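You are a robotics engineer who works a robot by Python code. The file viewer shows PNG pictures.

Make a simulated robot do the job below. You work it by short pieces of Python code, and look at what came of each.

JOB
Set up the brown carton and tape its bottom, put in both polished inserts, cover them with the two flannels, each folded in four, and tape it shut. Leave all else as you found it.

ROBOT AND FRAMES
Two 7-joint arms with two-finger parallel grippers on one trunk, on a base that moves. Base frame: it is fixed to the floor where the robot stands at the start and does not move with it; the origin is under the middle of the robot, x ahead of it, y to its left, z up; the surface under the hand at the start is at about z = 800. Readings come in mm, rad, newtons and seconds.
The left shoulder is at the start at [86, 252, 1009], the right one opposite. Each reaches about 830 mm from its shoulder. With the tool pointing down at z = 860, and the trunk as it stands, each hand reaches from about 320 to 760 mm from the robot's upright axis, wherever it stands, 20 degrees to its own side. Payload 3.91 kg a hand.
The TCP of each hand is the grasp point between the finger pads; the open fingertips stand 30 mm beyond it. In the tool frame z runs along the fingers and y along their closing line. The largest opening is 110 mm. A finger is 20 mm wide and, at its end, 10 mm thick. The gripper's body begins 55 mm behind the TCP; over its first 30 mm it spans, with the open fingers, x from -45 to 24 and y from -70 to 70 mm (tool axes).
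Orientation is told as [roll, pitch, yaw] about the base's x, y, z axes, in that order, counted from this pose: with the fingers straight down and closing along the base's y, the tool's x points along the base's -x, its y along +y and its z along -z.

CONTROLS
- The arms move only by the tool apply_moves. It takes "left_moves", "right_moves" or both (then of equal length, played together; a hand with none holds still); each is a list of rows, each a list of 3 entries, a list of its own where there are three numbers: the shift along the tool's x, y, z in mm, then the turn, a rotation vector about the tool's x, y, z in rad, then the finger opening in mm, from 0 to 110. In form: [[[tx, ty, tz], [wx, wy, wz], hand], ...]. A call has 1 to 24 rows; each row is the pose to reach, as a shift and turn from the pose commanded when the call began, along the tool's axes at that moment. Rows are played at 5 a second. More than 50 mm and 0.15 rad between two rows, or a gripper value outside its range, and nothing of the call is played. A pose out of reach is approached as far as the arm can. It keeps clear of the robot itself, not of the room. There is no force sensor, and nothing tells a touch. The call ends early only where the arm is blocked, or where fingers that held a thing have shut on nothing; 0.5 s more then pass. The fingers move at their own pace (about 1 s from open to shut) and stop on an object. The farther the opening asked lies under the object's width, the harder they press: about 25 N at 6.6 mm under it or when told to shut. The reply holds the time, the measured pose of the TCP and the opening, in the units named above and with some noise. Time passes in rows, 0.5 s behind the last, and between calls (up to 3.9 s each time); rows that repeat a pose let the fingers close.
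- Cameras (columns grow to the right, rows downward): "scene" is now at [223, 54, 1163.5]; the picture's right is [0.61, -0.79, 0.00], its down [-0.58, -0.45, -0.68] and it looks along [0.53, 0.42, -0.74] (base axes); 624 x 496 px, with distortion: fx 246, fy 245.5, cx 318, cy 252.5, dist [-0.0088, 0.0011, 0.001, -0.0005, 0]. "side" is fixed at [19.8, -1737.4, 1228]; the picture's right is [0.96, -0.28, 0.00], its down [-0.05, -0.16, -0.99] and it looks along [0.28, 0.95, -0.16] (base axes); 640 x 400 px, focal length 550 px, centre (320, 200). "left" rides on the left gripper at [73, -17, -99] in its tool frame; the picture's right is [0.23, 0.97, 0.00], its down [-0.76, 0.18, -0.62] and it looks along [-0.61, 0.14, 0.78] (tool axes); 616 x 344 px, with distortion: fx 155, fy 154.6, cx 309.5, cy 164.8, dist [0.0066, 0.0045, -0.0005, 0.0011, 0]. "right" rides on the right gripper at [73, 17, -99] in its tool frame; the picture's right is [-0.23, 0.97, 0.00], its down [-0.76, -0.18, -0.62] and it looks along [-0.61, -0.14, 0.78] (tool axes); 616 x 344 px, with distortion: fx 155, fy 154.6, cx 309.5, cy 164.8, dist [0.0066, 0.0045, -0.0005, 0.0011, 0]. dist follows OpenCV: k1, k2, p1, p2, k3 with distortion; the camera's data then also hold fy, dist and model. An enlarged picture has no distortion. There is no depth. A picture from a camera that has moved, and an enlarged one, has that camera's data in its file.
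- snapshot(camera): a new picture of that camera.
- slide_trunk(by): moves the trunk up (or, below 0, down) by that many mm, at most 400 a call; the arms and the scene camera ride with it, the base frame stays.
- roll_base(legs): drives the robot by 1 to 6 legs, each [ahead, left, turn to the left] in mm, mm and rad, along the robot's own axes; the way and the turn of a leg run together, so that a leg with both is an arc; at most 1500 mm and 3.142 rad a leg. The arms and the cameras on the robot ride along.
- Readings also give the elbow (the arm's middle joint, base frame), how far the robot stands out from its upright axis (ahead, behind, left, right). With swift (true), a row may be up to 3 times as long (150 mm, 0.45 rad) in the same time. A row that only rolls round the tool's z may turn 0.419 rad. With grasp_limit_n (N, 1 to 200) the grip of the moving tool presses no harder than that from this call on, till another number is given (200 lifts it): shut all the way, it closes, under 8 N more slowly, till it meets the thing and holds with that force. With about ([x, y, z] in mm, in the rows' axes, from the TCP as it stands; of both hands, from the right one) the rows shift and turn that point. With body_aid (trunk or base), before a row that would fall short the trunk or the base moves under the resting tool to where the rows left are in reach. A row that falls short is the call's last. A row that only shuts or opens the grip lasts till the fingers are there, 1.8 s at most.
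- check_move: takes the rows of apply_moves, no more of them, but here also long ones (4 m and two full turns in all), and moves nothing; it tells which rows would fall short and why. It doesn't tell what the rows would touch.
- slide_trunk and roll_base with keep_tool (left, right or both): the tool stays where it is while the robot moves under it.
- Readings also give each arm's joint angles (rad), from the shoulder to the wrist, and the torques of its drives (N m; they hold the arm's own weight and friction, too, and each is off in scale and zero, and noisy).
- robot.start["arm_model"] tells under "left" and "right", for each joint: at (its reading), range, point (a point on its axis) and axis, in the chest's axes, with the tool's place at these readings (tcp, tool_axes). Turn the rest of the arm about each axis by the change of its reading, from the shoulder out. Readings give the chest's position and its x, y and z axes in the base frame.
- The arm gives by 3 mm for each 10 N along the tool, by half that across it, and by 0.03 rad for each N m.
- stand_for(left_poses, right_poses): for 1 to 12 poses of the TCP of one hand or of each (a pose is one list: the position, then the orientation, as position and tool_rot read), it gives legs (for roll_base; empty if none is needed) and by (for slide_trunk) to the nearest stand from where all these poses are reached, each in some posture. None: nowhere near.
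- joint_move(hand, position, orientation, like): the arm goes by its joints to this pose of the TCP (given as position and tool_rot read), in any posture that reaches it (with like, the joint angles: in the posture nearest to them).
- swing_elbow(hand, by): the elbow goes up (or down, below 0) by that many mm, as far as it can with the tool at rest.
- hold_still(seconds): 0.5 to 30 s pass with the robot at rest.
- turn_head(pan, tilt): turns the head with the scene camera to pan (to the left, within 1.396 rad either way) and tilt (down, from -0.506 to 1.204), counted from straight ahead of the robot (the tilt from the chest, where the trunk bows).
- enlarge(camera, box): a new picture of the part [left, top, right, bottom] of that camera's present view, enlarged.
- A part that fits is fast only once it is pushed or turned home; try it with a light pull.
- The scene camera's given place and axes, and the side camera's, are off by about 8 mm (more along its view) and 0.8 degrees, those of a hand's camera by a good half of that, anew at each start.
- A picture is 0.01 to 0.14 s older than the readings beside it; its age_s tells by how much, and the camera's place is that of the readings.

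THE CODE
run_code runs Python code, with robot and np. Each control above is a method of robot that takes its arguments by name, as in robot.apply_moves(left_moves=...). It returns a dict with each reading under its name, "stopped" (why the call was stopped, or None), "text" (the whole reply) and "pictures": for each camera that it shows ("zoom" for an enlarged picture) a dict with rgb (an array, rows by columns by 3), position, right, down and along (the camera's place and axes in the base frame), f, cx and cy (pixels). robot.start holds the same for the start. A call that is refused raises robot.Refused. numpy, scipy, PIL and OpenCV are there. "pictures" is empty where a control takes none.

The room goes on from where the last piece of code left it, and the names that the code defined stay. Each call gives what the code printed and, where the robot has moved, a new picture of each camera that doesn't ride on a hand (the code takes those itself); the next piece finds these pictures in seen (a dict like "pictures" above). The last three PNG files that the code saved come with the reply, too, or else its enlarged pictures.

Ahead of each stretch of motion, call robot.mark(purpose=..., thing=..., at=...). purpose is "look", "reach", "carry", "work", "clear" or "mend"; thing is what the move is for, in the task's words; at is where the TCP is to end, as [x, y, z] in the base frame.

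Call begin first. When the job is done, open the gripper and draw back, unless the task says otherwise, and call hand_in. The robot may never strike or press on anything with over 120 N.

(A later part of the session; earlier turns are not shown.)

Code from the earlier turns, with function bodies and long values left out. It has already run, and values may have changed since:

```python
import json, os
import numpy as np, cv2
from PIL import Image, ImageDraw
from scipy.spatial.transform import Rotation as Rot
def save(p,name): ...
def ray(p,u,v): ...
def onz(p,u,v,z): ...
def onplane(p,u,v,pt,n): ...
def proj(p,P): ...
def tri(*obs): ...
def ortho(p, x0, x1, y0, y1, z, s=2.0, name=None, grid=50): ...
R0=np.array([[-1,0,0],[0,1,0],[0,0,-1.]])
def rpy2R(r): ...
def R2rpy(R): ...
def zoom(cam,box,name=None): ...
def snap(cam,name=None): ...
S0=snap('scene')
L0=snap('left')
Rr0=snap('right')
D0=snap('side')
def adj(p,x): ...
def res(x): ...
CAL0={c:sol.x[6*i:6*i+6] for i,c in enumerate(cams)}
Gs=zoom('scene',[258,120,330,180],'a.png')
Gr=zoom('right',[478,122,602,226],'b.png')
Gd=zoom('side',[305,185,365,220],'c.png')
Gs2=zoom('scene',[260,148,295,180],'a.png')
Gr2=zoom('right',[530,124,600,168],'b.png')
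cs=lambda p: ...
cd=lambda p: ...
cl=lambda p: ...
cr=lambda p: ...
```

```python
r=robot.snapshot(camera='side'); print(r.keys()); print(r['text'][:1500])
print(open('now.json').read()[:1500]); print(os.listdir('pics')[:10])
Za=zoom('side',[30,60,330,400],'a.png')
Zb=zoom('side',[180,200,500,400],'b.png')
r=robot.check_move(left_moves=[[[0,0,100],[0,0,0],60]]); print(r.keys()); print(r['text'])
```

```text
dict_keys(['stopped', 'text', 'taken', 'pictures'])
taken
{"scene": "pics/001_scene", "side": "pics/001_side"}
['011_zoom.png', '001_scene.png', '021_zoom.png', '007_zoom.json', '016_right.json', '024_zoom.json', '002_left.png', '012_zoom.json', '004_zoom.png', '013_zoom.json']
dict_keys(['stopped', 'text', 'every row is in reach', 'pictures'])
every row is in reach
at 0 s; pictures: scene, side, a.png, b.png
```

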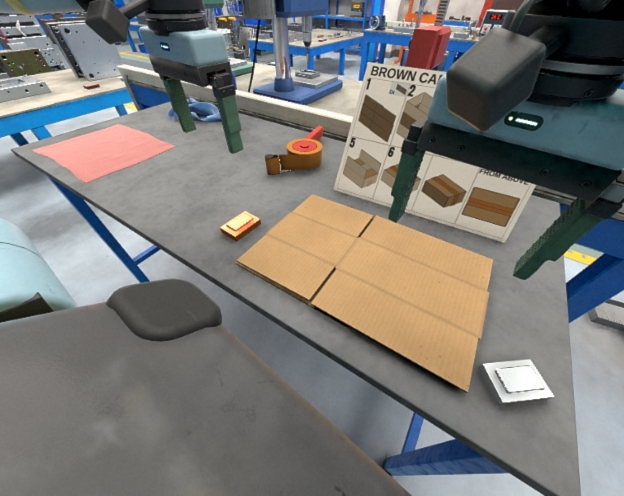

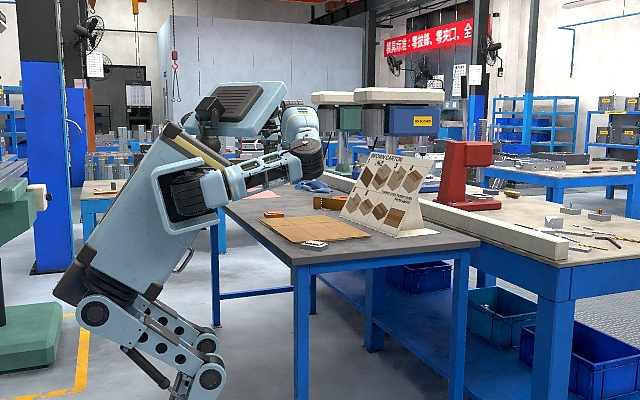

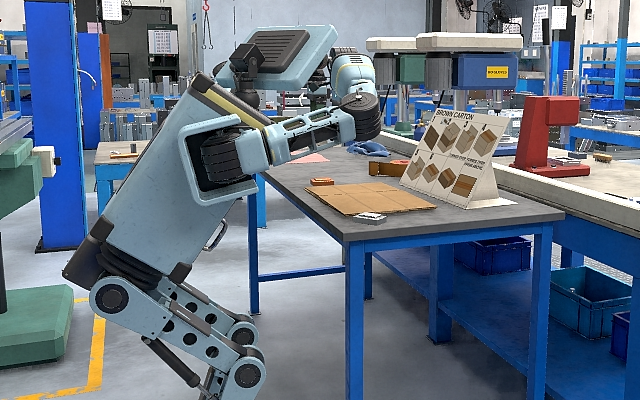

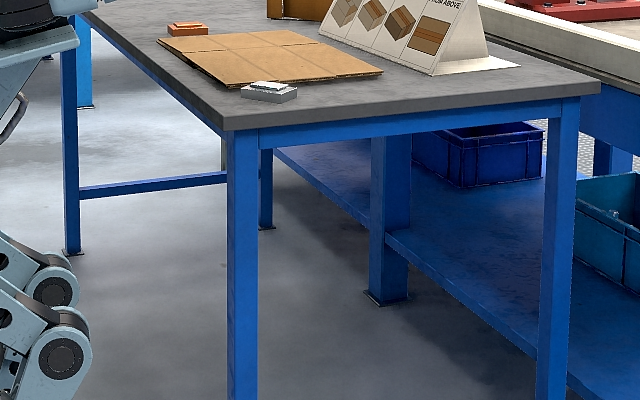

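```python
print('trunk handle',onplane(cd(D0),193,252,[0,0,0],[0,1,0]))
print('trunk front top',onplane(cd(D0),215,212,[0,-170,0],[0,1,0]), onplane(cd(D0),160,285,[0,-170,0],[0,1,0]))
print('head front',onplane(cd(D0),285,88,[0,0,0],[0,1,0]),onplane(cd(D0),245,135,[0,0,0],[0,1,0]))
print('board TL',*tri((cs(S0),367,62),(cd(D0),375,153)))
print('board BL',*tri((cs(S0),333,189),(cd(D0),341,217)))
print('board BR',*tri((cs(S0),505,243),(cd(D0),396,238)))
print('table FL',onz(cs(S0),12,150,799),'BR',onz(cd(D0),480,240,799), 'edge',onz(cs(S0),150,240,799),onz(cs(S0),400,400,799))
print('pink',[onz(cs(S0),u,v,800) for u,v in [(32,150),(119,124),(174,146),(86,182)]])
print('legL',onz(cd(D0),217,327,0))
kin=r'''
AM=robot.start['arm_model']
def chest(r):
    return np.array(r['chest position'],float), np.array(r['chest axes'],float).T
def fk(side,q,ch=None):
    m=AM[side]; R=np.eye(3); t=np.zeros(3); pts=[];axs=[]
    for i in range(7):
        a=np.array(m['axis'][i]);a/=np.linalg.norm(a); p=np.array(m['point'][i])
        pts.append(R@p+t); axs.append(R@a)
        Ri=Rot.from_rotvec(a*(q[i]-m['at'][i])).as_matrix()
        t=R@(p-Ri@p)+t; R=R@Ri
    P=R@np.array(m['tcp'])+t; T=R@np.array(m['tool_axes']).T
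    pts=np.array(pts);axs=np.array(axs)
    if ch is not None:
        c,C=ch; P=C@P+c; T=C@T; pts=pts@C.T+c; axs=axs@C.T
    return P,T,pts,axs
def ik(side,P,T,q0,ch,iters=60,wc=0.02):
    m=AM[side]; lo,hi=np.array(m['range']).T; q=np.array(q0,float); mid=(lo+hi)/2
    for it in range(iters):
        p,t,pts,axs=fk(side,q,ch)
        U,_,Vt=np.linalg.svd(T@t.T)
        e=np.concatenate([(P-p)/200,Rot.from_matrix(U@Vt).as_rotvec()])
        if np.linalg.norm(e)<2e-3 and it>2: break
        J=np.concatenate([np.cross(axs,p-pts).T/200,axs.T])
        w=np.ones(7)
        for k in range(3):
            Jw=J*w; dq=w*(Jw.T@np.linalg.solve(Jw@Jw.T+1e-3*np.eye(6),e))
            bad=((q+dq<lo+0.03)&(dq<0))|((q+dq>hi-0.03)&(dq>0))
            if not bad.any(): break
            w[bad]=0.0
        N=np.eye(7)-np.linalg.pinv(J)@J
        dq+=N@(-wc*((q-mid)/(hi-lo)*2)**3*5)*(it<iters-10)
        dq*=min(1,0.3/np.abs(dq).max()) if np.abs(dq).max()>0 else 1
        q=np.clip(q+dq,lo+0.03,hi-0.03)
    p,t,pts,axs=fk(side,q,ch)
    return q,np.linalg.norm(P-p),np.linalg.norm(Rot.from_matrix(T@t.T).as_rotvec()),pts
'''
open('kin.py','w').write(kin); exec(kin)
ch=chest(robot.start)
for s in('left','right'):
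    P,T,pts,axs=fk(s,robot.start[s+'_joint angles'],ch); print(P,R2rpy(T)*1000); print(pts)
```

```text
trunk handle [ 94.1   0.  788.9]
trunk front top [ 151.6 -170.   944.8] [  -7.9 -170.   742.2]
head front [ 395.7    0.  1302.1] [ 266.     0.  1155.4]
board TL [ 866.9  408.  1061. ] [2.1, 2.1]
board BL [709.9 378.8 800.2] [0.3, 0.3]
board BR [769.7 -44.5 803.2] [0.5, 0.5]
table FL [ 224.9 1377.1  799. ] BR [1039.6 -133.   799. ] edge [293.9 578.2 799. ] [346.    7.8 799. ]
pink [array([ 266.9, 1320.3,  800. ]), array([ 555.7, 1333.5,  800. ]), array([583.1, 971.2, 800. ]), array([300.4, 950.5, 800. ])]
legL [ 274.1 1328.4    0. ]
[ 420.2  423.9 1045.9] [ 2.7 -2.7 -7.4]
[[  85.9  181.8 1009.1]
 [  85.9  251.8 1009.1]
 [  94.5  340.4 1054.2]
 [ 142.1  540.1 1168.4]
 [ 237.4  519.  1200.5]
 [ 419.7  423.4 1235.9]
 [ 419.9  423.6 1180.8]]
[ 430.5   47.9 1043.1] [ 3.3  1.3 -8. ]
[[  85.9 -182.2 1009.1]
 [  85.9 -252.2 1009.1]
 [ 183.2 -253.1 1031.2]
 [ 407.8 -228.  1095.5]
 [ 435.1 -141.3 1143.4]
 [ 430.7   47.3 1233.2]
 [ 430.7   47.4 1178.1]]
at 0 s; pictures: none, as the robot has not moved
```

```python
mv=r'''
from scipy.interpolate import PchipInterpolator
def axes(p): return np.array([p['right'],p['down'],p['along']]).T
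def toC(p,x): C=axes(p); return np.concatenate([C.T@x[:3],C.T@x[3:]])
def fixc(p,cam):
    C=axes(p); x=CALC[cam]; return adj(p,np.concatenate([C@x[:3],C@x[3:]]))
def zoom(cam,box,name=None):
    p=robot.enlarge(camera=cam,box=[int(b) for b in box])['pictures']['zoom']
    if name: save(p,name)
    q=fixc(p,cam); q['raw']={k:v for k,v in p.items() if k!='rgb'}; return q
def snap(cam,name=None):
    p=robot.snapshot(camera=cam)['pictures'][cam]
    if name: save(p,name)
    q=fixc(p,cam); q['raw']={k:v for k,v in p.items() if k!='rgb'}; return q
def look(cam,P,half,name=None):
    p=snap(cam); u,v=proj(p,P)[0]; H,W=np.array(p['rgb']).shape[:2]
    dist=np.dot(np.array(P)-p['position'],p['along']); h=max(half*p['f']/dist,H/12); w=h*W/H
    w=min(w,W/2);h=min(h,H/2)
    u=np.clip(u,w,W-w); v=np.clip(v,h,H-h)
    return zoom(cam,[u-w,v-h,u+w,v+h],name)
def Rx(a): return Rot.from_rotvec([np.radians(a),0,0]).as_matrix()
def Ry(a): return Rot.from_rotvec([0,np.radians(a),0]).as_matrix()
def Rz(a): return Rot.from_rotvec([0,0,np.radians(a)]).as_matrix()
def V(*a): return np.array(a,float)
def unit(v): v=np.array(v,float); return v/np.linalg.norm(v)
def meas(r,s): return np.array(r[s+'_position'],float), rpy2R(r[s+'_tool_rot'])
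def sync(r,sides=('left','right')):
    for s in sides: p,R=meas(r,s); CMD[s]=[p,R,CMD[s][2] if s in CMD else r[s+'_finger_gap']]
def report(r):
    global LAST
    LAST=r
    if r['stopped']: print('STOPPED:',r['stopped'])
    for s in('left','right'):
        p,R=meas(r,s); c=CMD[s]
        print(s,'at',p,'gap',r[s+'_finger_gap'],'dev',p-c[0],'rotdev',Rot.from_matrix(R@c[1].T).as_rotvec()*1000,'q',np.round(r[s+'_joint angles'],2).tolist())
def curve(start,wps,ts=None):
    # smooth curve through poses (p,R,g)
    W=[start]+[list(w) for w in wps]
    for i in range(1,len(W)):
        W[i]=[W[i-1][k] if (k>=len(W[i]) or W[i][k] is None) else W[i][k] for k in range(3)]
    if ts is None:
        d=[max(np.linalg.norm(np.array(b[0])-a[0])/40,np.linalg.norm(Rot.from_matrix(b[1]@a[1].T).as_rotvec())/0.125,abs(b[2]-a[2])/40,0.3) for a,b in zip(W,W[1:])]
        ts=np.concatenate([[0],np.cumsum(d)]); ts/=ts[-1]
    else: ts=np.array([0]+list(ts),float); ts/=ts[-1]
    Q=[Rot.from_matrix(w[1]).as_quat() for w in W]
    for i in range(1,len(Q)):
        if Q[i]@Q[i-1]<0: Q[i]=-Q[i]
    f=PchipInterpolator(ts,np.array([np.concatenate([w[0],q,[w[2]]]) for w,q in zip(W,Q)]))
    def F(s):
        x=f(s); return [x[:3],Rot.from_quat(x[3:7]).as_matrix(),float(np.clip(x[7],0,110))]
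    return F
def sample(fs,v=40,w=0.125,nmin=1,ease=True):
    ss=np.linspace(0,1,401); c=np.zeros(400)
    for f in fs.values():
        P=[f(s) for s in ss]
        dp=np.linalg.norm(np.diff([p[0] for p in P],axis=0),axis=1)/v
        RR=Rot.from_matrix(np.array([p[1] for p in P])); dr=(RR[1:]*RR[:-1].inv()).magnitude()/w
        dg=np.abs(np.diff([p[2] for p in P]))/30
        c=np.maximum(c,np.maximum(np.maximum(dp,dr),dg))
    cum=np.concatenate([[0],np.cumsum(c+1e-7)]); n=max(int(np.ceil(cum[-1]+(1.0 if ease and cum[-1]>1.5 else 0))),nmin,1)
    wt=np.ones(n)
    if ease and n>2: wt[0]=0.6; wt[-1]=0.4
    u=np.cumsum(wt)/wt.sum()*cum[-1]
    S=np.interp(u,cum,ss); S[-1]=1
    return {k:[f(s) for s in S] for k,f in fs.items()}
def torows(c,poses):
    return [[(c[1].T@(p-c[0])).round(3).tolist(),Rot.from_matrix(c[1].T@R).as_rotvec().round(5).tolist(),round(float(g),2)] for p,R,g in poses]
def play(seq,quiet=False,**kw):
    global LAST
    n=len(next(iter(seq.values()))); k=int(np.ceil(n/24)); cuts=[round(i*n/k) for i in range(k+1)]
    for a,b in zip(cuts,cuts[1:]):
        args={s+'_moves':torows(CMD[s],P[a:b]) for s,P in seq.items()}
        r=robot.apply_moves(**args,**kw); LAST=r
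        for s,P in seq.items(): CMD[s]=[np.array(P[b-1][0]),np.array(P[b-1][1]),P[b-1][2]]
        if r['stopped']:
            print(r['text'][:600]); report(r); sync(r,seq.keys()); raise RuntimeError('stopped: '+str(r['stopped']))
    if not quiet: print('rows',n); report(r)
    return r
def plan(left=None,right=None,v=40,w=0.125,nmin=1,tl=None,tr=None,start=None,ease=True):
    st=start or CMD; fs={}
    for s,x,t in(('left',left,tl),('right',right,tr)):
        if x is None: continue
        fs[s]=x if callable(x) else curve(st[s],x,t)
    return sample(fs,v,w,nmin,ease)
def cat(*seqs):
    out={s:[] for q in seqs for s in q}
    for q in seqs:
        n=len(next(iter(q.values())))
        for s in out: out[s]+=q[s] if s in q else [out[s][-1] if out[s] else CMD[s]]*n
    return out
def endof(seq): return {s:(seq[s][-1] if s in seq else CMD[s]) for s in CMD}
def go(left=None,right=None,v=40,w=0.125,nmin=1,tl=None,tr=None,quiet=False,**kw):
    return play(plan(left,right,v,w,nmin,tl,tr),quiet,**kw)
def grip(left=None,right=None,**kw):
    seq={s:[[CMD[s][0],CMD[s][1],g]] for s,g in(('left',left),('right',right)) if g is not None}
    return play(seq,**kw)
def check(seq):
    for s,P in seq.items():
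        idx=np.unique(np.round(np.linspace(0,len(P)-1,min(24,len(P)))).astype(int))
        r=robot.check_move(**{s+'_moves':torows(CMD[s],[P[i] for i in idx])}); print(s,len(P),r['text'][:500])
def sim(seq,ch=None,q0=None,every=3):
    ch=ch or chest(LAST); out={}
    for s,P in seq.items():
        q=np.array((q0 or {}).get(s,LAST[s+'_joint angles']))
        for i,(p,R,g) in enumerate(P):
            q,e,er,pts=ik(s,p,R,q,ch,iters=25)
            if i%every==0 or i==len(P)-1 or e>3: print(s,i,'p',np.round(p),'err %.0f %.2f'%(e,er),np.round(q,2).tolist(),'elbow',np.round(pts[3]),'wrist',np.round(pts[5]))
        out[s]=q
    return out
def mark(p,t,at): robot.mark(purpose=p,thing=t,at=[float(a) for a in at])
def tip(p,R,off=(0,0,30)): return np.array(p,float)-R@np.array(off,float)
'''
open('mv.py','w').write(mv); exec(mv)
CALC={'scene':toC(S0,CAL0['s']),'side':toC(D0,CAL0['d']),'left':toC(L0,CAL0['l']),'right':toC(Rr0,CAL0['r'])}
CMD={}; LAST=robot.start; sync(LAST)
PSI=5.6; W0=Rz(PSI); ev=W0@V(1,0,0); ey=W0@V(0,1,0); ez=V(0,0,1)
# model test at the intended stand
c,C=chest(LAST); ch1=(W0@c+V(20,211,0),W0@C)
st={s:[W0@CMD[s][0]+V(20,211,0),W0@CMD[s][1],110] for s in CMD}
RL=W0@Rz(-90)@R0
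for yaw in (90,-90):
    RRt=W0@Rz(yaw)@R0
    seq=plan(left=[(V(504,402,830),RL,60),(V(504,415,825),W0@Rx(-40)@Rz(-90)@R0,60)],right=[(V(548,-62,830),RRt,60),(V(528,130,1000),RRt,60)],start=st)
    sim(seq,ch1,every=5)
```

```text
left 0 p [ 401.  664. 1038.] err 0 0.00 [0.41, 2.06, 0.55, 1.85, 2.12, -1.71, 0.45] elbow [ 113.  760. 1171.] wrist [ 400.  663. 1228.]
left 5 p [437. 570. 968.] err 0 0.00 [0.11, 2.2, 0.71, 2.0, 2.1, -1.44, 0.17] elbow [ 179.  738. 1183.] wrist [ 436.  570. 1158.]
left 10 p [474. 475. 893.] err 0 0.00 [-0.25, 2.41, 0.91, 1.99, 1.99, -1.26, -0.12] elbow [ 273.  694. 1166.] wrist [ 474.  474. 1083.]
left 15 p [504. 403. 827.] err 0 0.00 [-0.67, 2.48, 1.23, 1.89, 1.79, -1.24, -0.43] elbow [ 334.  677. 1078.] wrist [ 502.  426. 1016.]
left 20 p [504. 413. 825.] err 0 0.00 [-0.75, 2.22, 1.21, 1.92, 2.11, -0.84, -0.85] elbow [ 277.  739. 1043.] wrist [493. 530. 975.]
left 21 p [504. 415. 825.] err 0 0.00 [-0.76, 2.2, 1.2, 1.91, 2.16, -0.81, -0.9] elbow [ 273.  742. 1042.] wrist [492. 536. 971.]
right 0 p [ 448.  283. 1031.] err 0 0.00 [2.43, 0.09, -1.2, 1.58, -1.3, 1.94, -1.6] elbow [ 450.   -2. 1101.] wrist [ 448.  282. 1221.]
right 5 p [487. 128. 931.] err 0 0.00 [2.29, 0.6, -1.35, 1.96, -1.38, 1.79, -2.34] elbow [ 433. -167. 1047.] wrist [ 487.  127. 1121.]
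right 9 p [517.  25. 871.] err 15 0.12 [2.2, 0.88, -1.42, 2.07, -1.54, 1.73, -2.9] elbow [ 388. -244. 1016.] wrist [ 497.   41. 1061.]
right 10 p [524.   2. 859.] err 30 0.24 [2.2, 0.91, -1.46, 2.13, -1.6, 1.72, -2.89] elbow [ 381. -252. 1016.] wrist [ 485.   37. 1048.]
right 11 p [531. -19. 848.] err 48 0.36 [2.22, 0.94, -1.48, 2.18, -1.64, 1.73, -2.89] elbow [ 375. -259. 1019.] wrist [ 473.   32. 1047.]
right 12 p [539. -39. 839.] err 67 0.47 [2.23, 0.96, -1.5, 2.22, -1.67, 1.74, -2.89] elbow [ 370. -264. 1021.] wrist [ 462.   29. 1046.]
right 13 p [545. -56. 832.] err 84 0.58 [2.24, 0.98, -1.5, 2.26, -1.7, 1.74, -2.89] elbow [ 364. -270. 1022.] wrist [ 452.   25. 1045.]
right 14 p [547. -52. 839.] err 84 0.60 [2.24, 0.97, -1.51, 2.27, -1.71, 1.73, -2.89] elbow [ 367. -267. 1023.] wrist [ 448.   30. 1045.]
right 15 p [545. -24. 865.] err 73 0.56 [2.26, 0.91, -1.53, 2.25, -1.71, 1.72, -2.89] elbow [ 381. -252. 1028.] wrist [ 449.   49. 1045.]
right 16 p [543.   4. 891.] err 70 0.53 [2.29, 0.84, -1.56, 2.23, -1.71, 1.7, -2.89] elbow [ 394. -235. 1034.] wrist [ 450.   68. 1046.]
right 17 p [540.  32. 916.] err 76 0.50 [2.31, 0.77, -1.59, 2.2, -1.7, 1.69, -2.89] elbow [ 406. -217. 1041.] wrist [ 451.   89. 1046.]
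right 18 p [537.  61. 941.] err 90 0.47 [2.34, 0.69, -1.62, 2.16, -1.69, 1.68, -2.88] elbow [ 419. -194. 1049.] wrist [ 454.  113. 1047.]
right 19 p [533.  89. 966.] err 108 0.45 [2.36, 0.62, -1.64, 2.11, -1.68, 1.66, -2.88] elbow [ 429. -173. 1057.] wrist [ 456.  135. 1047.]
right 20 p [530. 118. 990.] err 128 0.44 [2.37, 0.55, -1.66, 2.06, -1.68, 1.64, -2.88] elbow [ 438. -150. 1062.] wrist [ 459.  157. 1047.]
right 21 p [ 528.  130. 1000.] err 137 0.43 [2.38, 0.52, -1.66, 2.04, -1.67, 1.63, -2.88] elbow [ 441. -140. 1065.] wrist [ 460.  167. 1048.]
left 0 p [ 401.  663. 1038.] err 0 0.00 [0.41, 2.06, 0.55, 1.85, 2.12, -1.71, 0.45] elbow [ 113.  760. 1171.] wrist [ 401.  663. 1228.]
left 5 p [439. 565. 964.] err 0 0.00 [0.09, 2.21, 0.72, 2.0, 2.1, -1.42, 0.16] elbow [ 183.  736. 1184.] wrist [ 438.  564. 1154.]
left 10 p [479. 464. 885.] err 0 0.00 [-0.29, 2.44, 0.93, 1.98, 1.98, -1.24, -0.15] elbow [ 284.  687. 1162.] wrist [ 478.  464. 1074.]
left 15 p [504. 403. 827.] err 0 0.00 [-0.69, 2.43, 1.25, 1.9, 1.81, -1.18, -0.48] elbow [ 325.  690. 1070.] wrist [ 501.  443. 1012.]
left 20 p [504. 415. 825.] err 0 0.00 [-0.76, 2.2, 1.21, 1.91, 2.15, -0.81, -0.89] elbow [ 273.  742. 1041.] wrist [492. 536. 971.]
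right 0 p [ 448.  282. 1031.] err 0 0.00 [2.43, 0.09, -1.2, 1.58, -1.31, 1.94, -1.5] elbow [ 450.   -3. 1100.] wrist [ 448.  281. 1221.]
right 5 p [489. 120. 927.] err 0 0.00 [2.35, 0.64, -1.43, 1.97, -1.36, 1.74, -1.15] elbow [ 427. -177. 1059.] wrist [ 489.  120. 1117.]
right 10 p [528. -10. 853.] err 0 0.00 [2.2, 0.98, -1.49, 1.99, -1.52, 1.66, -0.88] elbow [ 364. -270. 1015.] wrist [ 528.  -10. 1043.]
right 15 p [543.  -2. 885.] err 0 0.00 [2.22, 0.92, -1.41, 1.91, -1.49, 1.74, -0.58] elbow [ 377. -256. 1021.] wrist [ 543.   -2. 1076.]
right 20 p [ 528.  130. 1000.] err 0 0.00 [2.46, 0.54, -1.39, 1.71, -1.28, 1.85, -0.34] elbow [ 431. -148. 1097.] wrist [ 528.  130. 1190.]
at 0 s; pictures: none, as the robot has not moved
```

```python
mark('reach','brown carton',[505,400,850])
r=robot.roll_base(legs=[[30,209,0.098]]); sync(r); report(r); print(r['text'][:900])
r=robot.turn_head(pan=0.0,tilt=0.80); report(r)
S1=snap('scene'); L1=snap('left','l.png'); R1=snap('right','r.png')
print(S1['position'],S1['along'])
ortho(S1,250,800,-200,600,812,1.5,'a.png',50)
```

```text
left at [ 395.9  682.6 1044.8] gap 110.0 dev [0. 0. 0.] rotdev [0. 0. 0.] q [0.43, 2.05, 0.55, 1.83, 2.11, -1.74, 0.48]
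right at [ 442.8  309.4 1043.4] gap 110.0 dev [0. 0. 0.] rotdev [0. 0. 0.] q [2.41, 0.01, -1.13, 1.5, -1.35, 2.01, -1.54]
t: 2.4
left_position: [395.9, 682.6, 1044.8]
left_tool_rot: [0.002, -0.002, 0.091]
left_finger_gap: 110.0
left_joint angles: [0.429, 2.049, 0.546, 1.829, 2.114, -1.74, 0.475]
left_joint torques: [9.25, 11.58, 8.18, -3.91, -0.04, -0.02, -0.11]
left_elbow: [106.9, 770.0, 1168.1]
right_position: [442.8, 309.4, 1043.4]
right_tool_rot: [0.003, 0.001, 0.093]
right_finger_gap: 110.0
right_joint angles: [2.41, 0.009, -1.133, 1.504, -1.353, 2.011, -1.539]
right_joint torques: [17.03, 1.19, 7.46, 0.3, -0.05, 0.09, 0.11]
right_elbow: [446.9, 32.0, 1096.0]
trunk travel left (down, up): [-269.0, 246.0]
robot x, y, heading: [18.3, 214.8, 0.098]
stands out: [490.0, 320.0, 620.0, 320.0]
chest position: [89.0, 225.7, 1020.7]
chest axes: [[0.8125, 0.0797, -0.5776], [-0.0982, 0.9952, -0.0008], [0.5747, 0.0574, 0.8164]]
head pan, tilt: [0.661, 0.829]
left at [ 395.3  681.  1045.6] gap 110.0 dev [-0.6 -1.6  0.8] rotdev [2.  0.2 0. ] q [0.43, 2.05, 0.55, 1.83, 2.11, -1.74, 0.48]
right at [ 442.3  308.  1043.6] gap 110.0 dev [-0.5 -1.4  0.2] rotdev [ 0.1 -1.  -2. ] q [2.41, 0.01, -1.13, 1.5, -1.35, 2.01, -1.54]
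[ 249.2  245.2 1183.9] [ 0.7  0.1 -0.7]
at 4 s; pictures: scene, side, l.png, r.png, a.png
```

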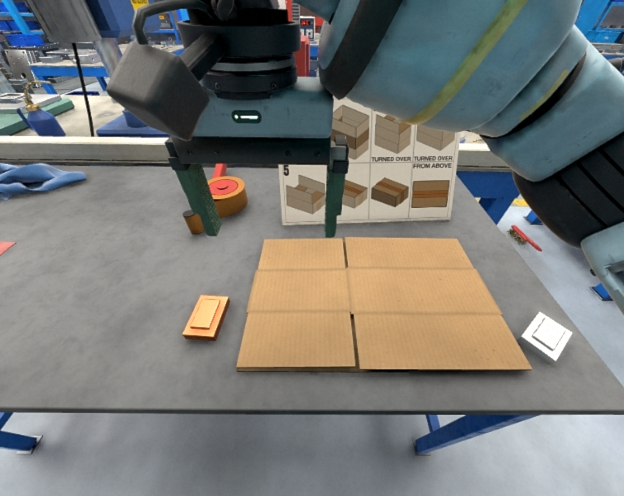

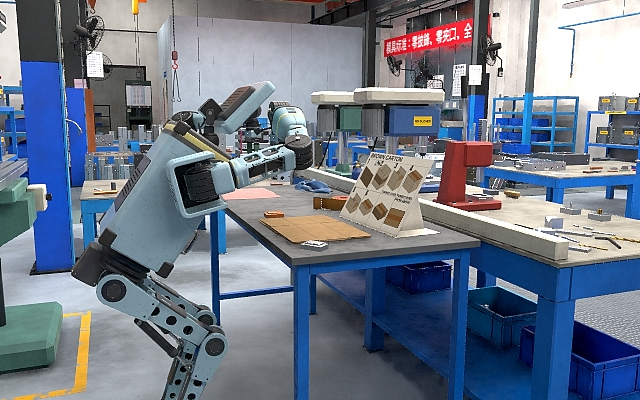

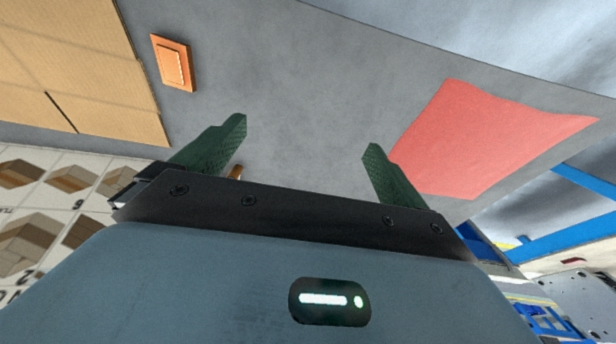

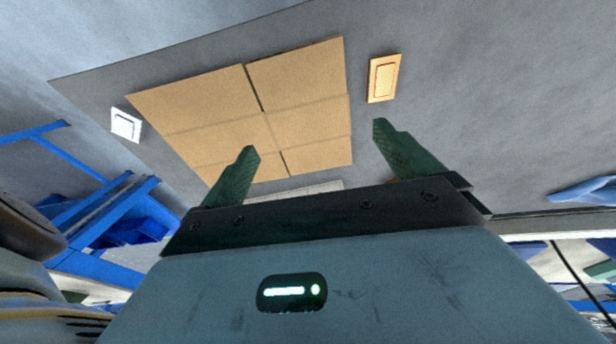

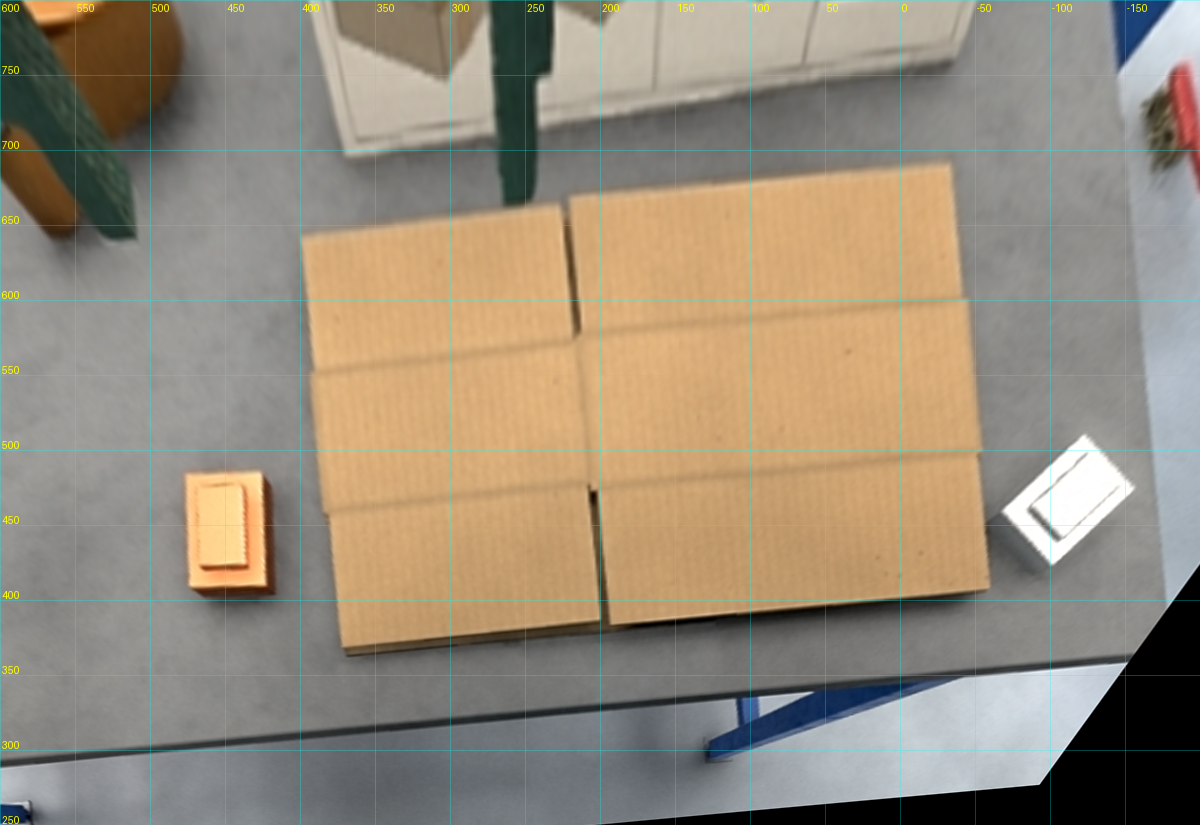

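```python
sync(LAST)
FL=V(505.3,389.5,0); FR=V(547,-49,0)
RL=W0@Rz(-90)@R0; RR=W0@Rx(12)@R0
pl=tip(FL+ey*15+ez*807,RL); pr=tip(FR-ey*7+ez*808,RR,(0,-55,30))
seq=plan(left=[(pl+ez*55+ey*8,RL,60),(pl,RL,60)],right=[(pr+ez*55-ey*5,RR,110),(pr,RR,110)],tl=[.8,1],tr=[.8,1])
check(seq)
mark('reach','brown carton',pl)
play(seq)
look('left',FL+ez*805,60,'a.png'); look('right',FR+ez*810,50,'b.png'); look('side',FR+ez*820,60,'c.png');
```

```text
left 16 every row is in reach
right 16 every row is in reach
rows 16
left at [504.1 404.1 837.9] gap 61.2 dev [ 0.3 -0.3  0.9] rotdev [-1.5 -5.2 -1.9] q [-0.65, 2.56, 1.25, 1.87, 1.77, -1.35, -0.35]
right at [542.7  -8.2 848.9] gap 110.0 dev [-0.3  0.4  0.1] rotdev [-1.4 -0.1 -1.7] q [2.13, 1.05, -1.43, 1.91, -1.43, 1.52, -2.28]
at 8 s; pictures: scene, side, a.png, b.png, c.png
```

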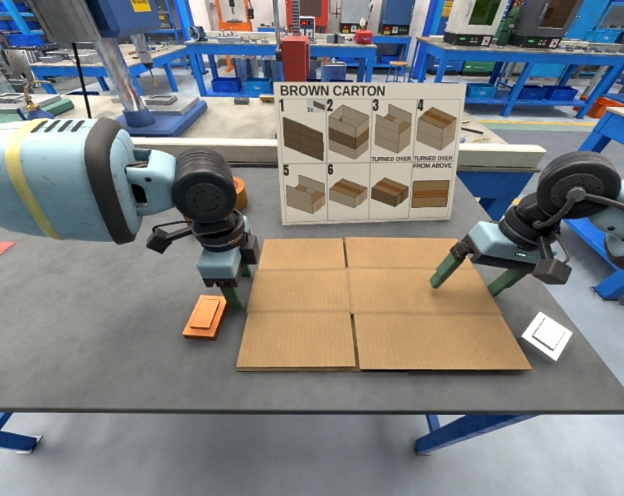

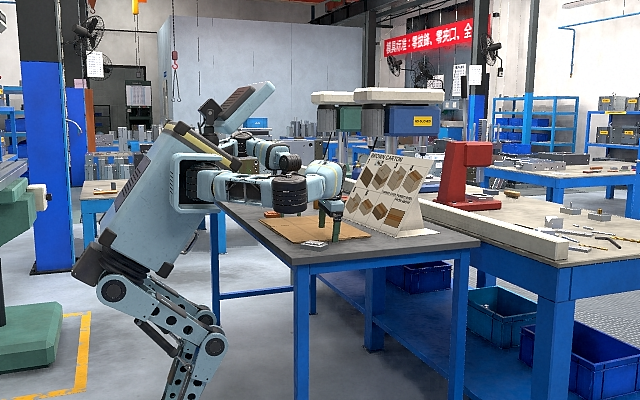

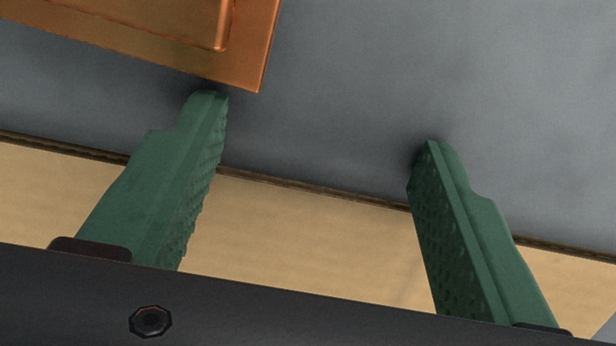

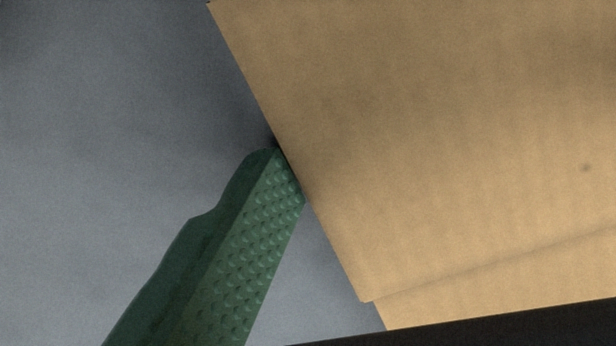

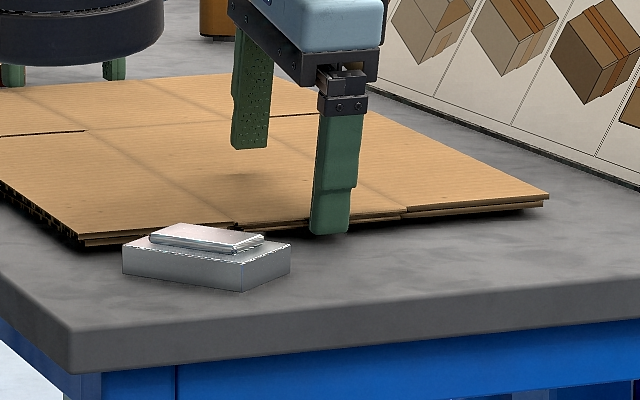

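```python
zoom('scene',[270,78,470,232],'a.png')
def fingerpts(p,R,g):
    out=[]
    for sg in(-1,1):
        for x in(-10,10):
            out.append([p+R@V(x,sg*g/2,z) for z in (30,-30)])
        out.append([p+R@V(x,sg*g/2,30) for x in(-10,10)])
    return out
def overlay(pic,lines,name,col=(255,0,0)):
    I=Image.fromarray(np.array(pic['rgb']).astype(np.uint8)); d=ImageDraw.Draw(I)
    for ln in lines:
        ln=np.array(ln,float); 
        uv=proj(pic,np.concatenate([np.linspace(a,b,6) for a,b in zip(ln,ln[1:])])); d.line([tuple(x) for x in uv],fill=col,width=1)
    I.save(name)
def hands(): 
    return sum([fingerpts(*meas(LAST,s),LAST[s+'_finger_gap']) for s in('left','right')],[])
foldL=[[FL+ev*k+ez*z for k in(-50,50)] for z in(799,808)]; foldR=[[FR+ev*k+ez*z for k in(-50,50)] for z in(814,)]
overlay(look('left',FL+ez*805,60),hands()[:6]+foldL,'b.png')
overlay(look('right',FR+ez*810,50),hands()[6:]+foldR,'c.png')
```

```text
at 8 s; pictures: a.png, b.png, c.png
```

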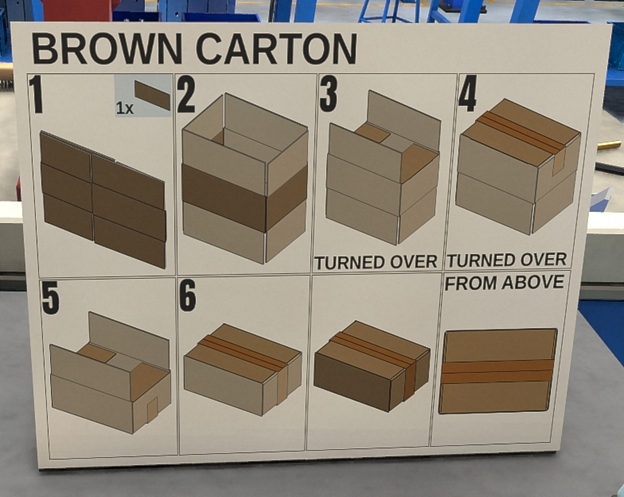

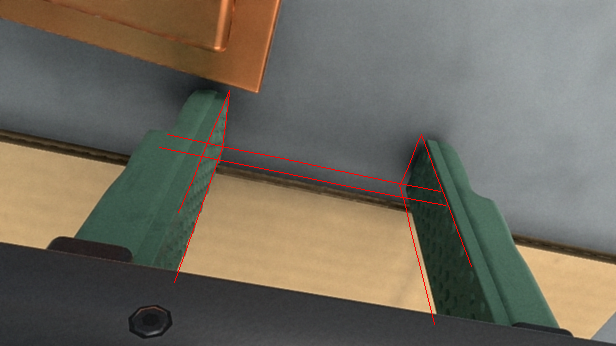

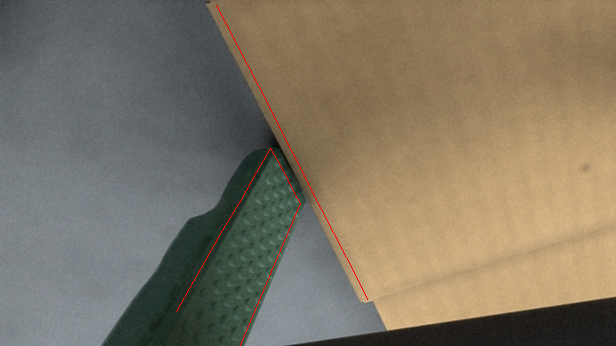

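```python
overlay(look('scene',FL+ez*825,60),hands()+foldL,'a.png')
overlay(look('scene',FR+ez*830+ey*40,70),hands()+foldR,'b.png')
overlay(look('side',FR+ez*830,60),hands()+foldR,'c.png')
```

```text
at 8 s; pictures: a.png, b.png, c.png
```

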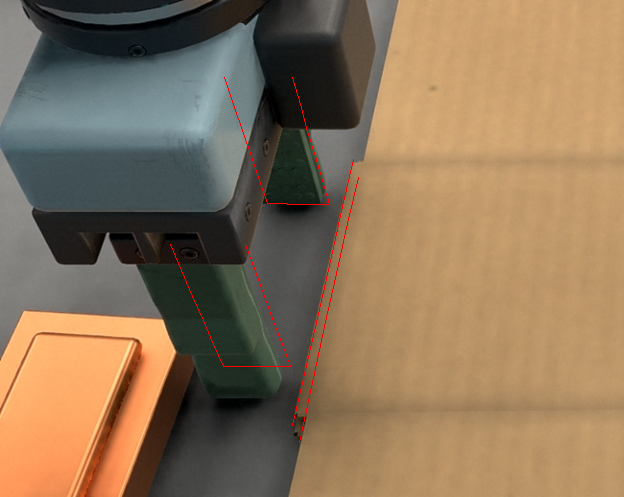

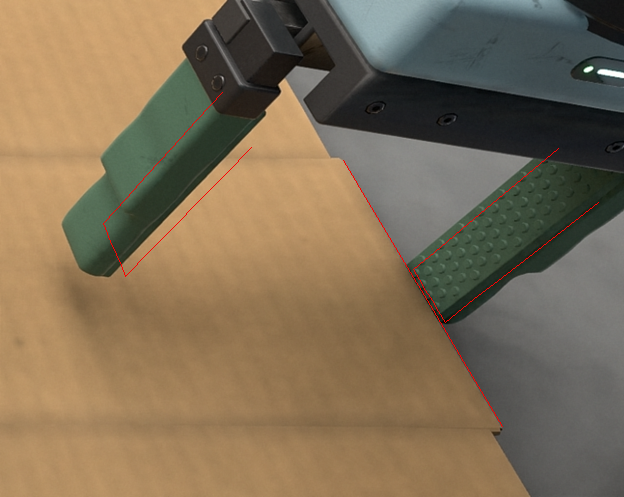

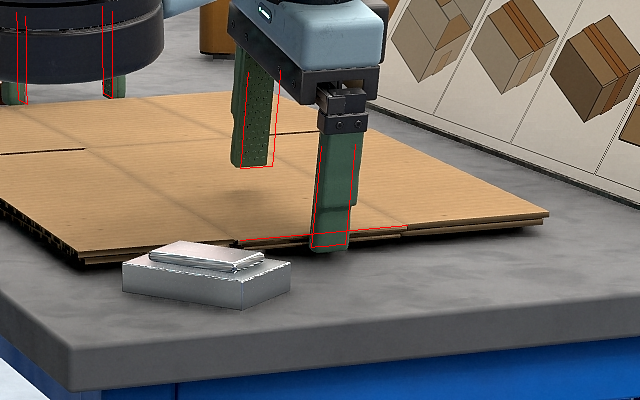

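```python
pl1=CMD['left'][0]-ez*6.5-ey*4; pr1=CMD['right'][0]-ez*4+ey*11
mark('work','brown carton',pr1)
r=go(left=[(pl1+ey*3+ez*0.5,),(pl1,)],right=[(pr1-ey*9,),(pr1,)],nmin=4)
print(r['left_joint torques'],r['right_joint torques'])
look('scene',FL+ez*815,40,'a.png'); look('right',FR+ez*810,40,'b.png'); look('side',FR+ez*810+ey*150,110,'c.png');
```

```text
rows 4
left at [504.3 402.1 834.4] gap 61.2 dev [0.1 1.7 3.9] rotdev [ 5.4 -3.5 -2. ] q [-0.7, 2.56, 1.3, 1.86, 1.73, -1.39, -0.34]
right at [541.6   1.8 844.2] gap 110.0 dev [-0.4 -0.5 -0.6] rotdev [-6.4 -0.6 -3.7] q [2.13, 1.03, -1.44, 1.92, -1.44, 1.5, -2.25]
[14.97, 1.84, 8.67, -0.4, 0.14, 1.35, 0.04] [14.78, -1.43, 8.54, 1.24, 0.53, -0.64, 0.1]
at 9 s; pictures: scene, side, a.png, b.png, c.png
```

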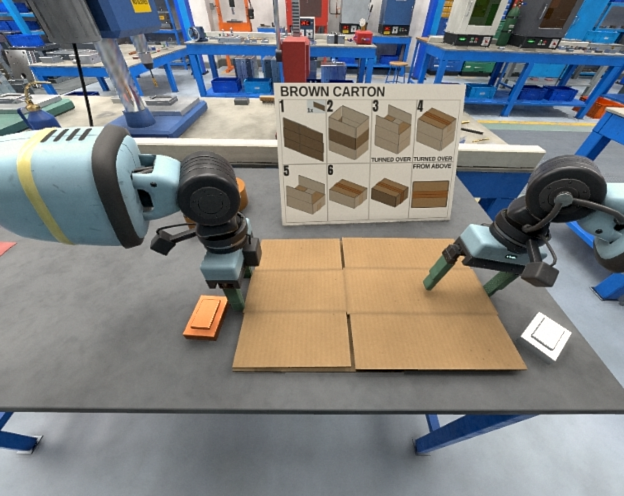

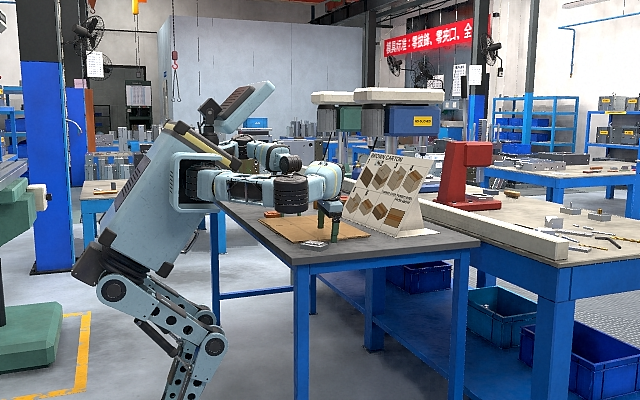

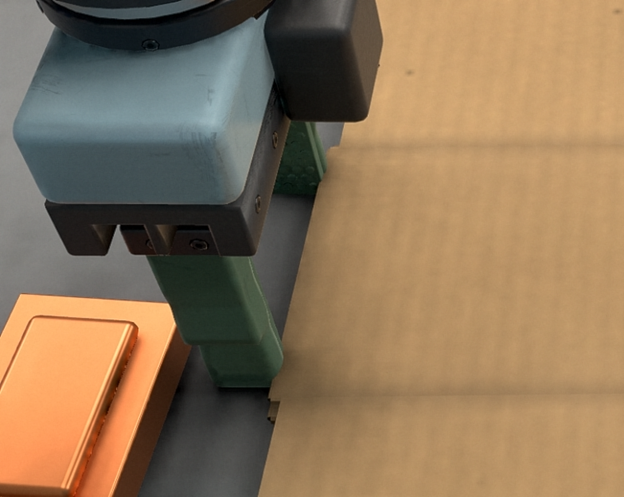

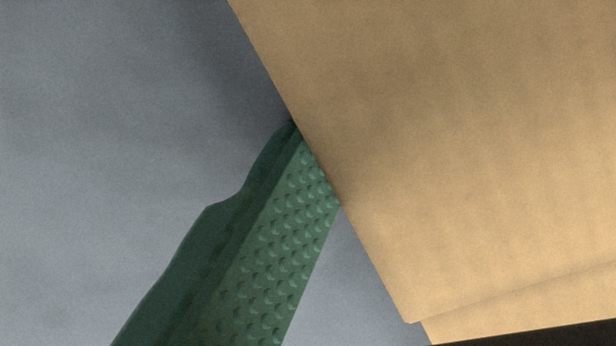

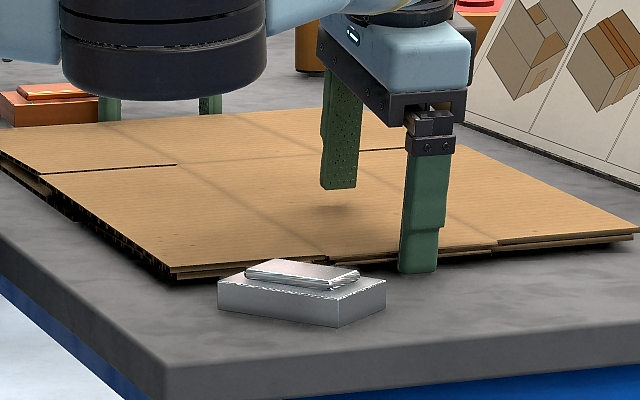

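```python
Wc=178.; th0=np.radians(2.3)
PR0=CMD['right'][0].copy(); PL0=CMD['left'][0]+ez*2.7
EL0=PL0+RL@V(-10,0,30)   # leading edge of left tips
def arcR(th,extra=2.0):
    t=np.radians(th); return [PR0+ey*(Wc*(np.cos(th0)-np.cos(t))+extra)+ez*Wc*(np.sin(t)-np.sin(th0)),RR,110]
def tiltL(al):
    R=W0@Rx(-al)@Rz(-90)@R0
    return [tip(EL0+ez*18*np.sin(np.radians(al)),R,(-10,0,30)),R,60]
ths=[2.6,5,9,14,20,27,34,40]
seq={'right':[arcR(t) for t in ths],'left':[tiltL(max(0,(t-10)*0.33)) for t in ths]}
mark('work','brown carton',seq['right'][-1][0])
r=play(seq)
print(r['left_joint torques'],r['right_joint torques'])
look('scene',V(520,180,850),200,'a.png'); look('right',CMD['right'][0]-ey*50-ez*30,60,'b.png'); look('side',V(520,100,860),150,'c.png');
```

```text
rows 8
left at [504.  406.7 835.7] gap 61.2 dev [0.3 1.3 1.6] rotdev [ 5.2 -4.4 -4.1] q [-0.75, 2.45, 1.35, 1.9, 1.76, -1.28, -0.41]
right at [538.1  44.5 952.5] gap 110.0 dev [ 0.4 -1.1  0.4] rotdev [-10.2  -3.   -3.7] q [2.31, 0.89, -1.34, 1.85, -1.29, 1.69, -2.12]
[15.79, 2.18, 9.85, -0.77, 0.6, 1.19, -0.12] [15.74, -3.41, 7.78, 0.63, 0.46, -0.68, 0.1]
at 11 s; pictures: scene, side, a.png, b.png, c.png
```

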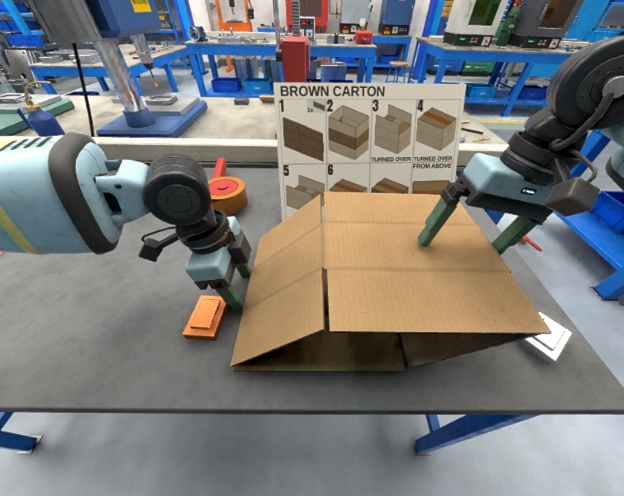

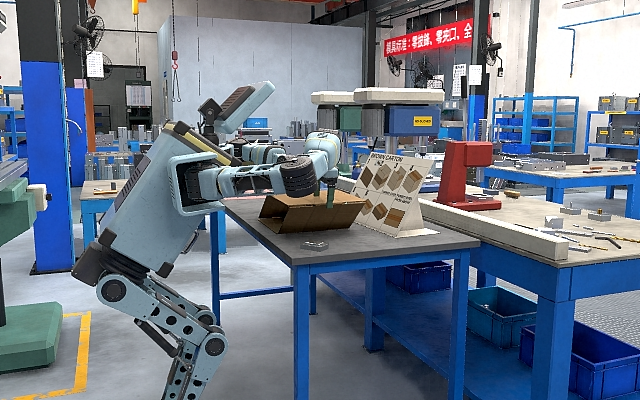

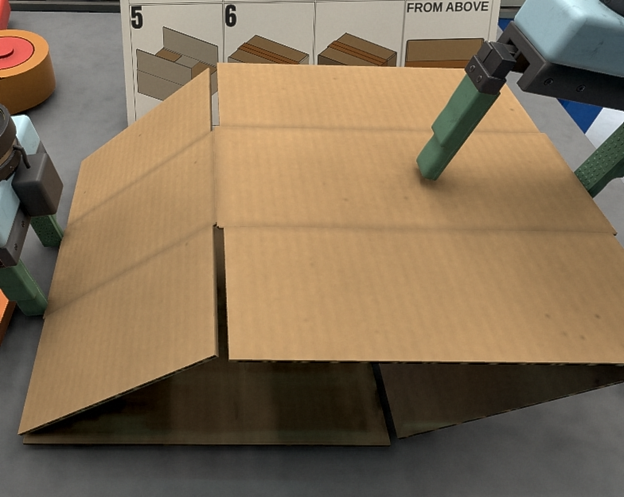

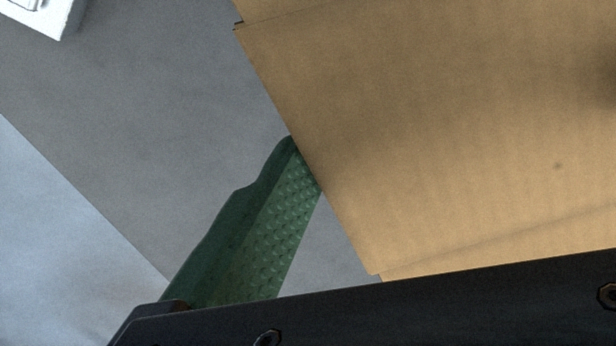

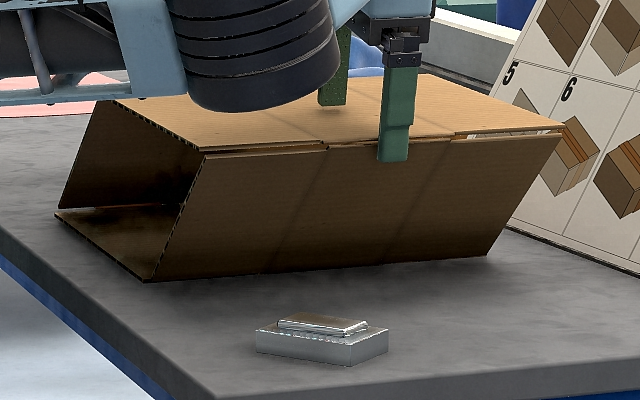

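```python
ths=[46,54,63,72,81,90,98,104,107]
def arcR2(t):
    a=arcR(t); a[0]=a[0]-ez*3*min(1,(t-40)/40); return a
seq={'right':[arcR2(t) for t in ths],'left':[tiltL(np.interp(t,[40,107],[10,44])) for t in ths]}
check(seq)
mark('work','brown carton',seq['right'][-1][0])
r=play(seq)
print(r['left_joint torques'],r['right_joint torques'])
look('scene',V(480,300,880),220,'a.png'); look('right',CMD['right'][0]-ey*50-ez*30,60,'b.png'); look('side',V(520,200,900),170,'c.png');
```

```text
right 9 every row is in reach
left 9 every row is in reach
rows 9
left at [502.7 419.  832.9] gap 61.2 dev [0.2 0.6 2.6] rotdev [-2.4 -7.4 -3. ] q [-0.86, 2.17, 1.34, 1.92, 2.16, -0.83, -0.92]
right at [ 518.7  233.3 1004.8] gap 110.0 dev [-0.6  0.2 -0.1] rotdev [-3.6  1.7 -1.7] q [2.44, 0.37, -1.35, 1.61, -1.26, 1.67, -1.82]
[14.16, 1.64, 8.01, 0.48, 0.19, 0.43, 0.02] [18.94, -1.16, 7.92, -0.16, 0.01, -0.41, 0.12]
at 13 s; pictures: scene, side, a.png, b.png, c.png
```

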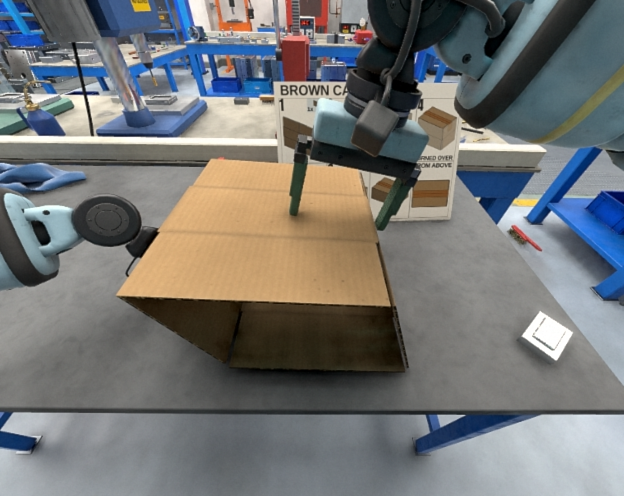

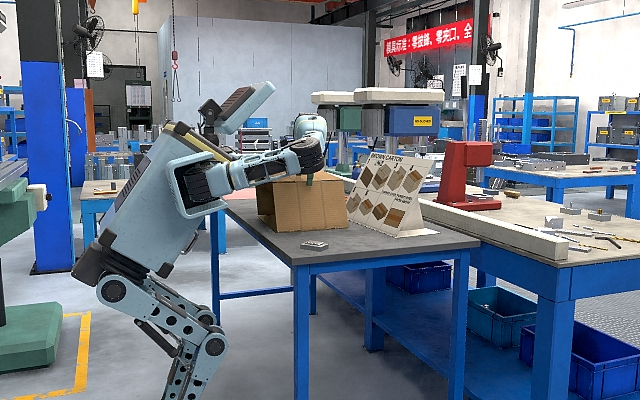

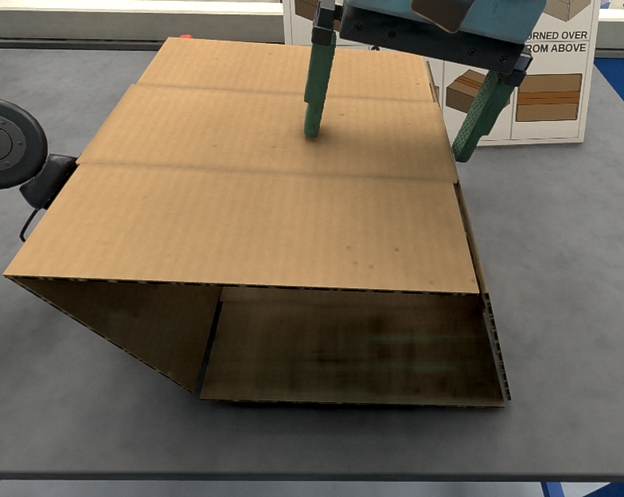

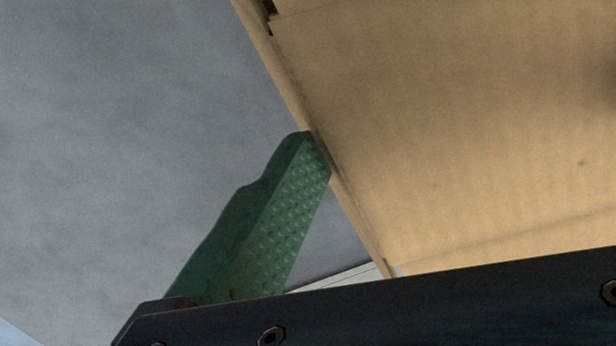

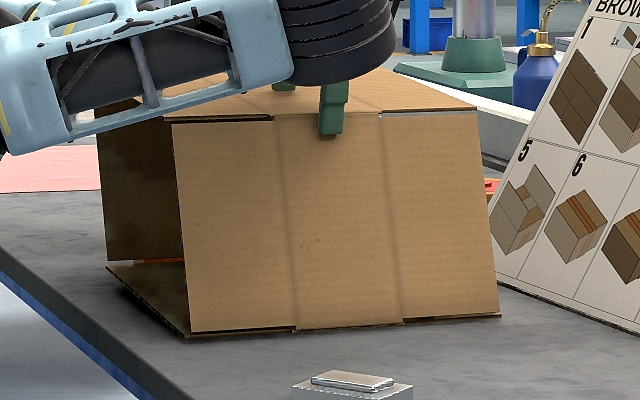

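```python
Z=look('scene',V(480,300,880),220)
P0=V(366,372,0)
for n,uv in dict(TL=(4,276),TR=(479,293),BL=(200,400),BR=(505,406)).items(): print(n,onplane(Z,*uv,P0,ev))
snap('left','a.png')
ths=[103,96,89,84]
seq={'right':[arcR2(t) for t in ths]}
mark('clear','brown carton',seq['right'][-1][0])
r=play(seq)
print(r['left_joint torques'],r['right_joint torques'])
Z=look('scene',V(480,300,880),220,'b.png'); look('right',CMD['right'][0]-ey*50-ez*30,60,'c.png');
```

```text
TL [359.5 438.5 992.7]
TR [384.3 185.6 977.9]
BL [365.2 380.1 813.5]
BR [390.3 123.9 800. ]
rows 4
left at [502.8 418.8 832.9] gap 61.2 dev [0.3 0.4 2.6] rotdev [-2.4 -7.4 -2. ] q [-0.87, 2.17, 1.34, 1.92, 2.15, -0.83, -0.92]
right at [ 526.3  162.8 1011.6] gap 110.0 dev [ 0.1  0.  -0.1] rotdev [-1.4 -0.1  0.3] q [2.43, 0.56, -1.32, 1.7, -1.23, 1.71, -1.91]
[13.64, 1.1, 8.18, 0.29, 0.18, 0.32, -0.09] [17.69, -2.16, 7.56, -0.85, 0.07, -0.22, 0.15]
at 15 s; pictures: scene, side, a.png, b.png, c.png
```

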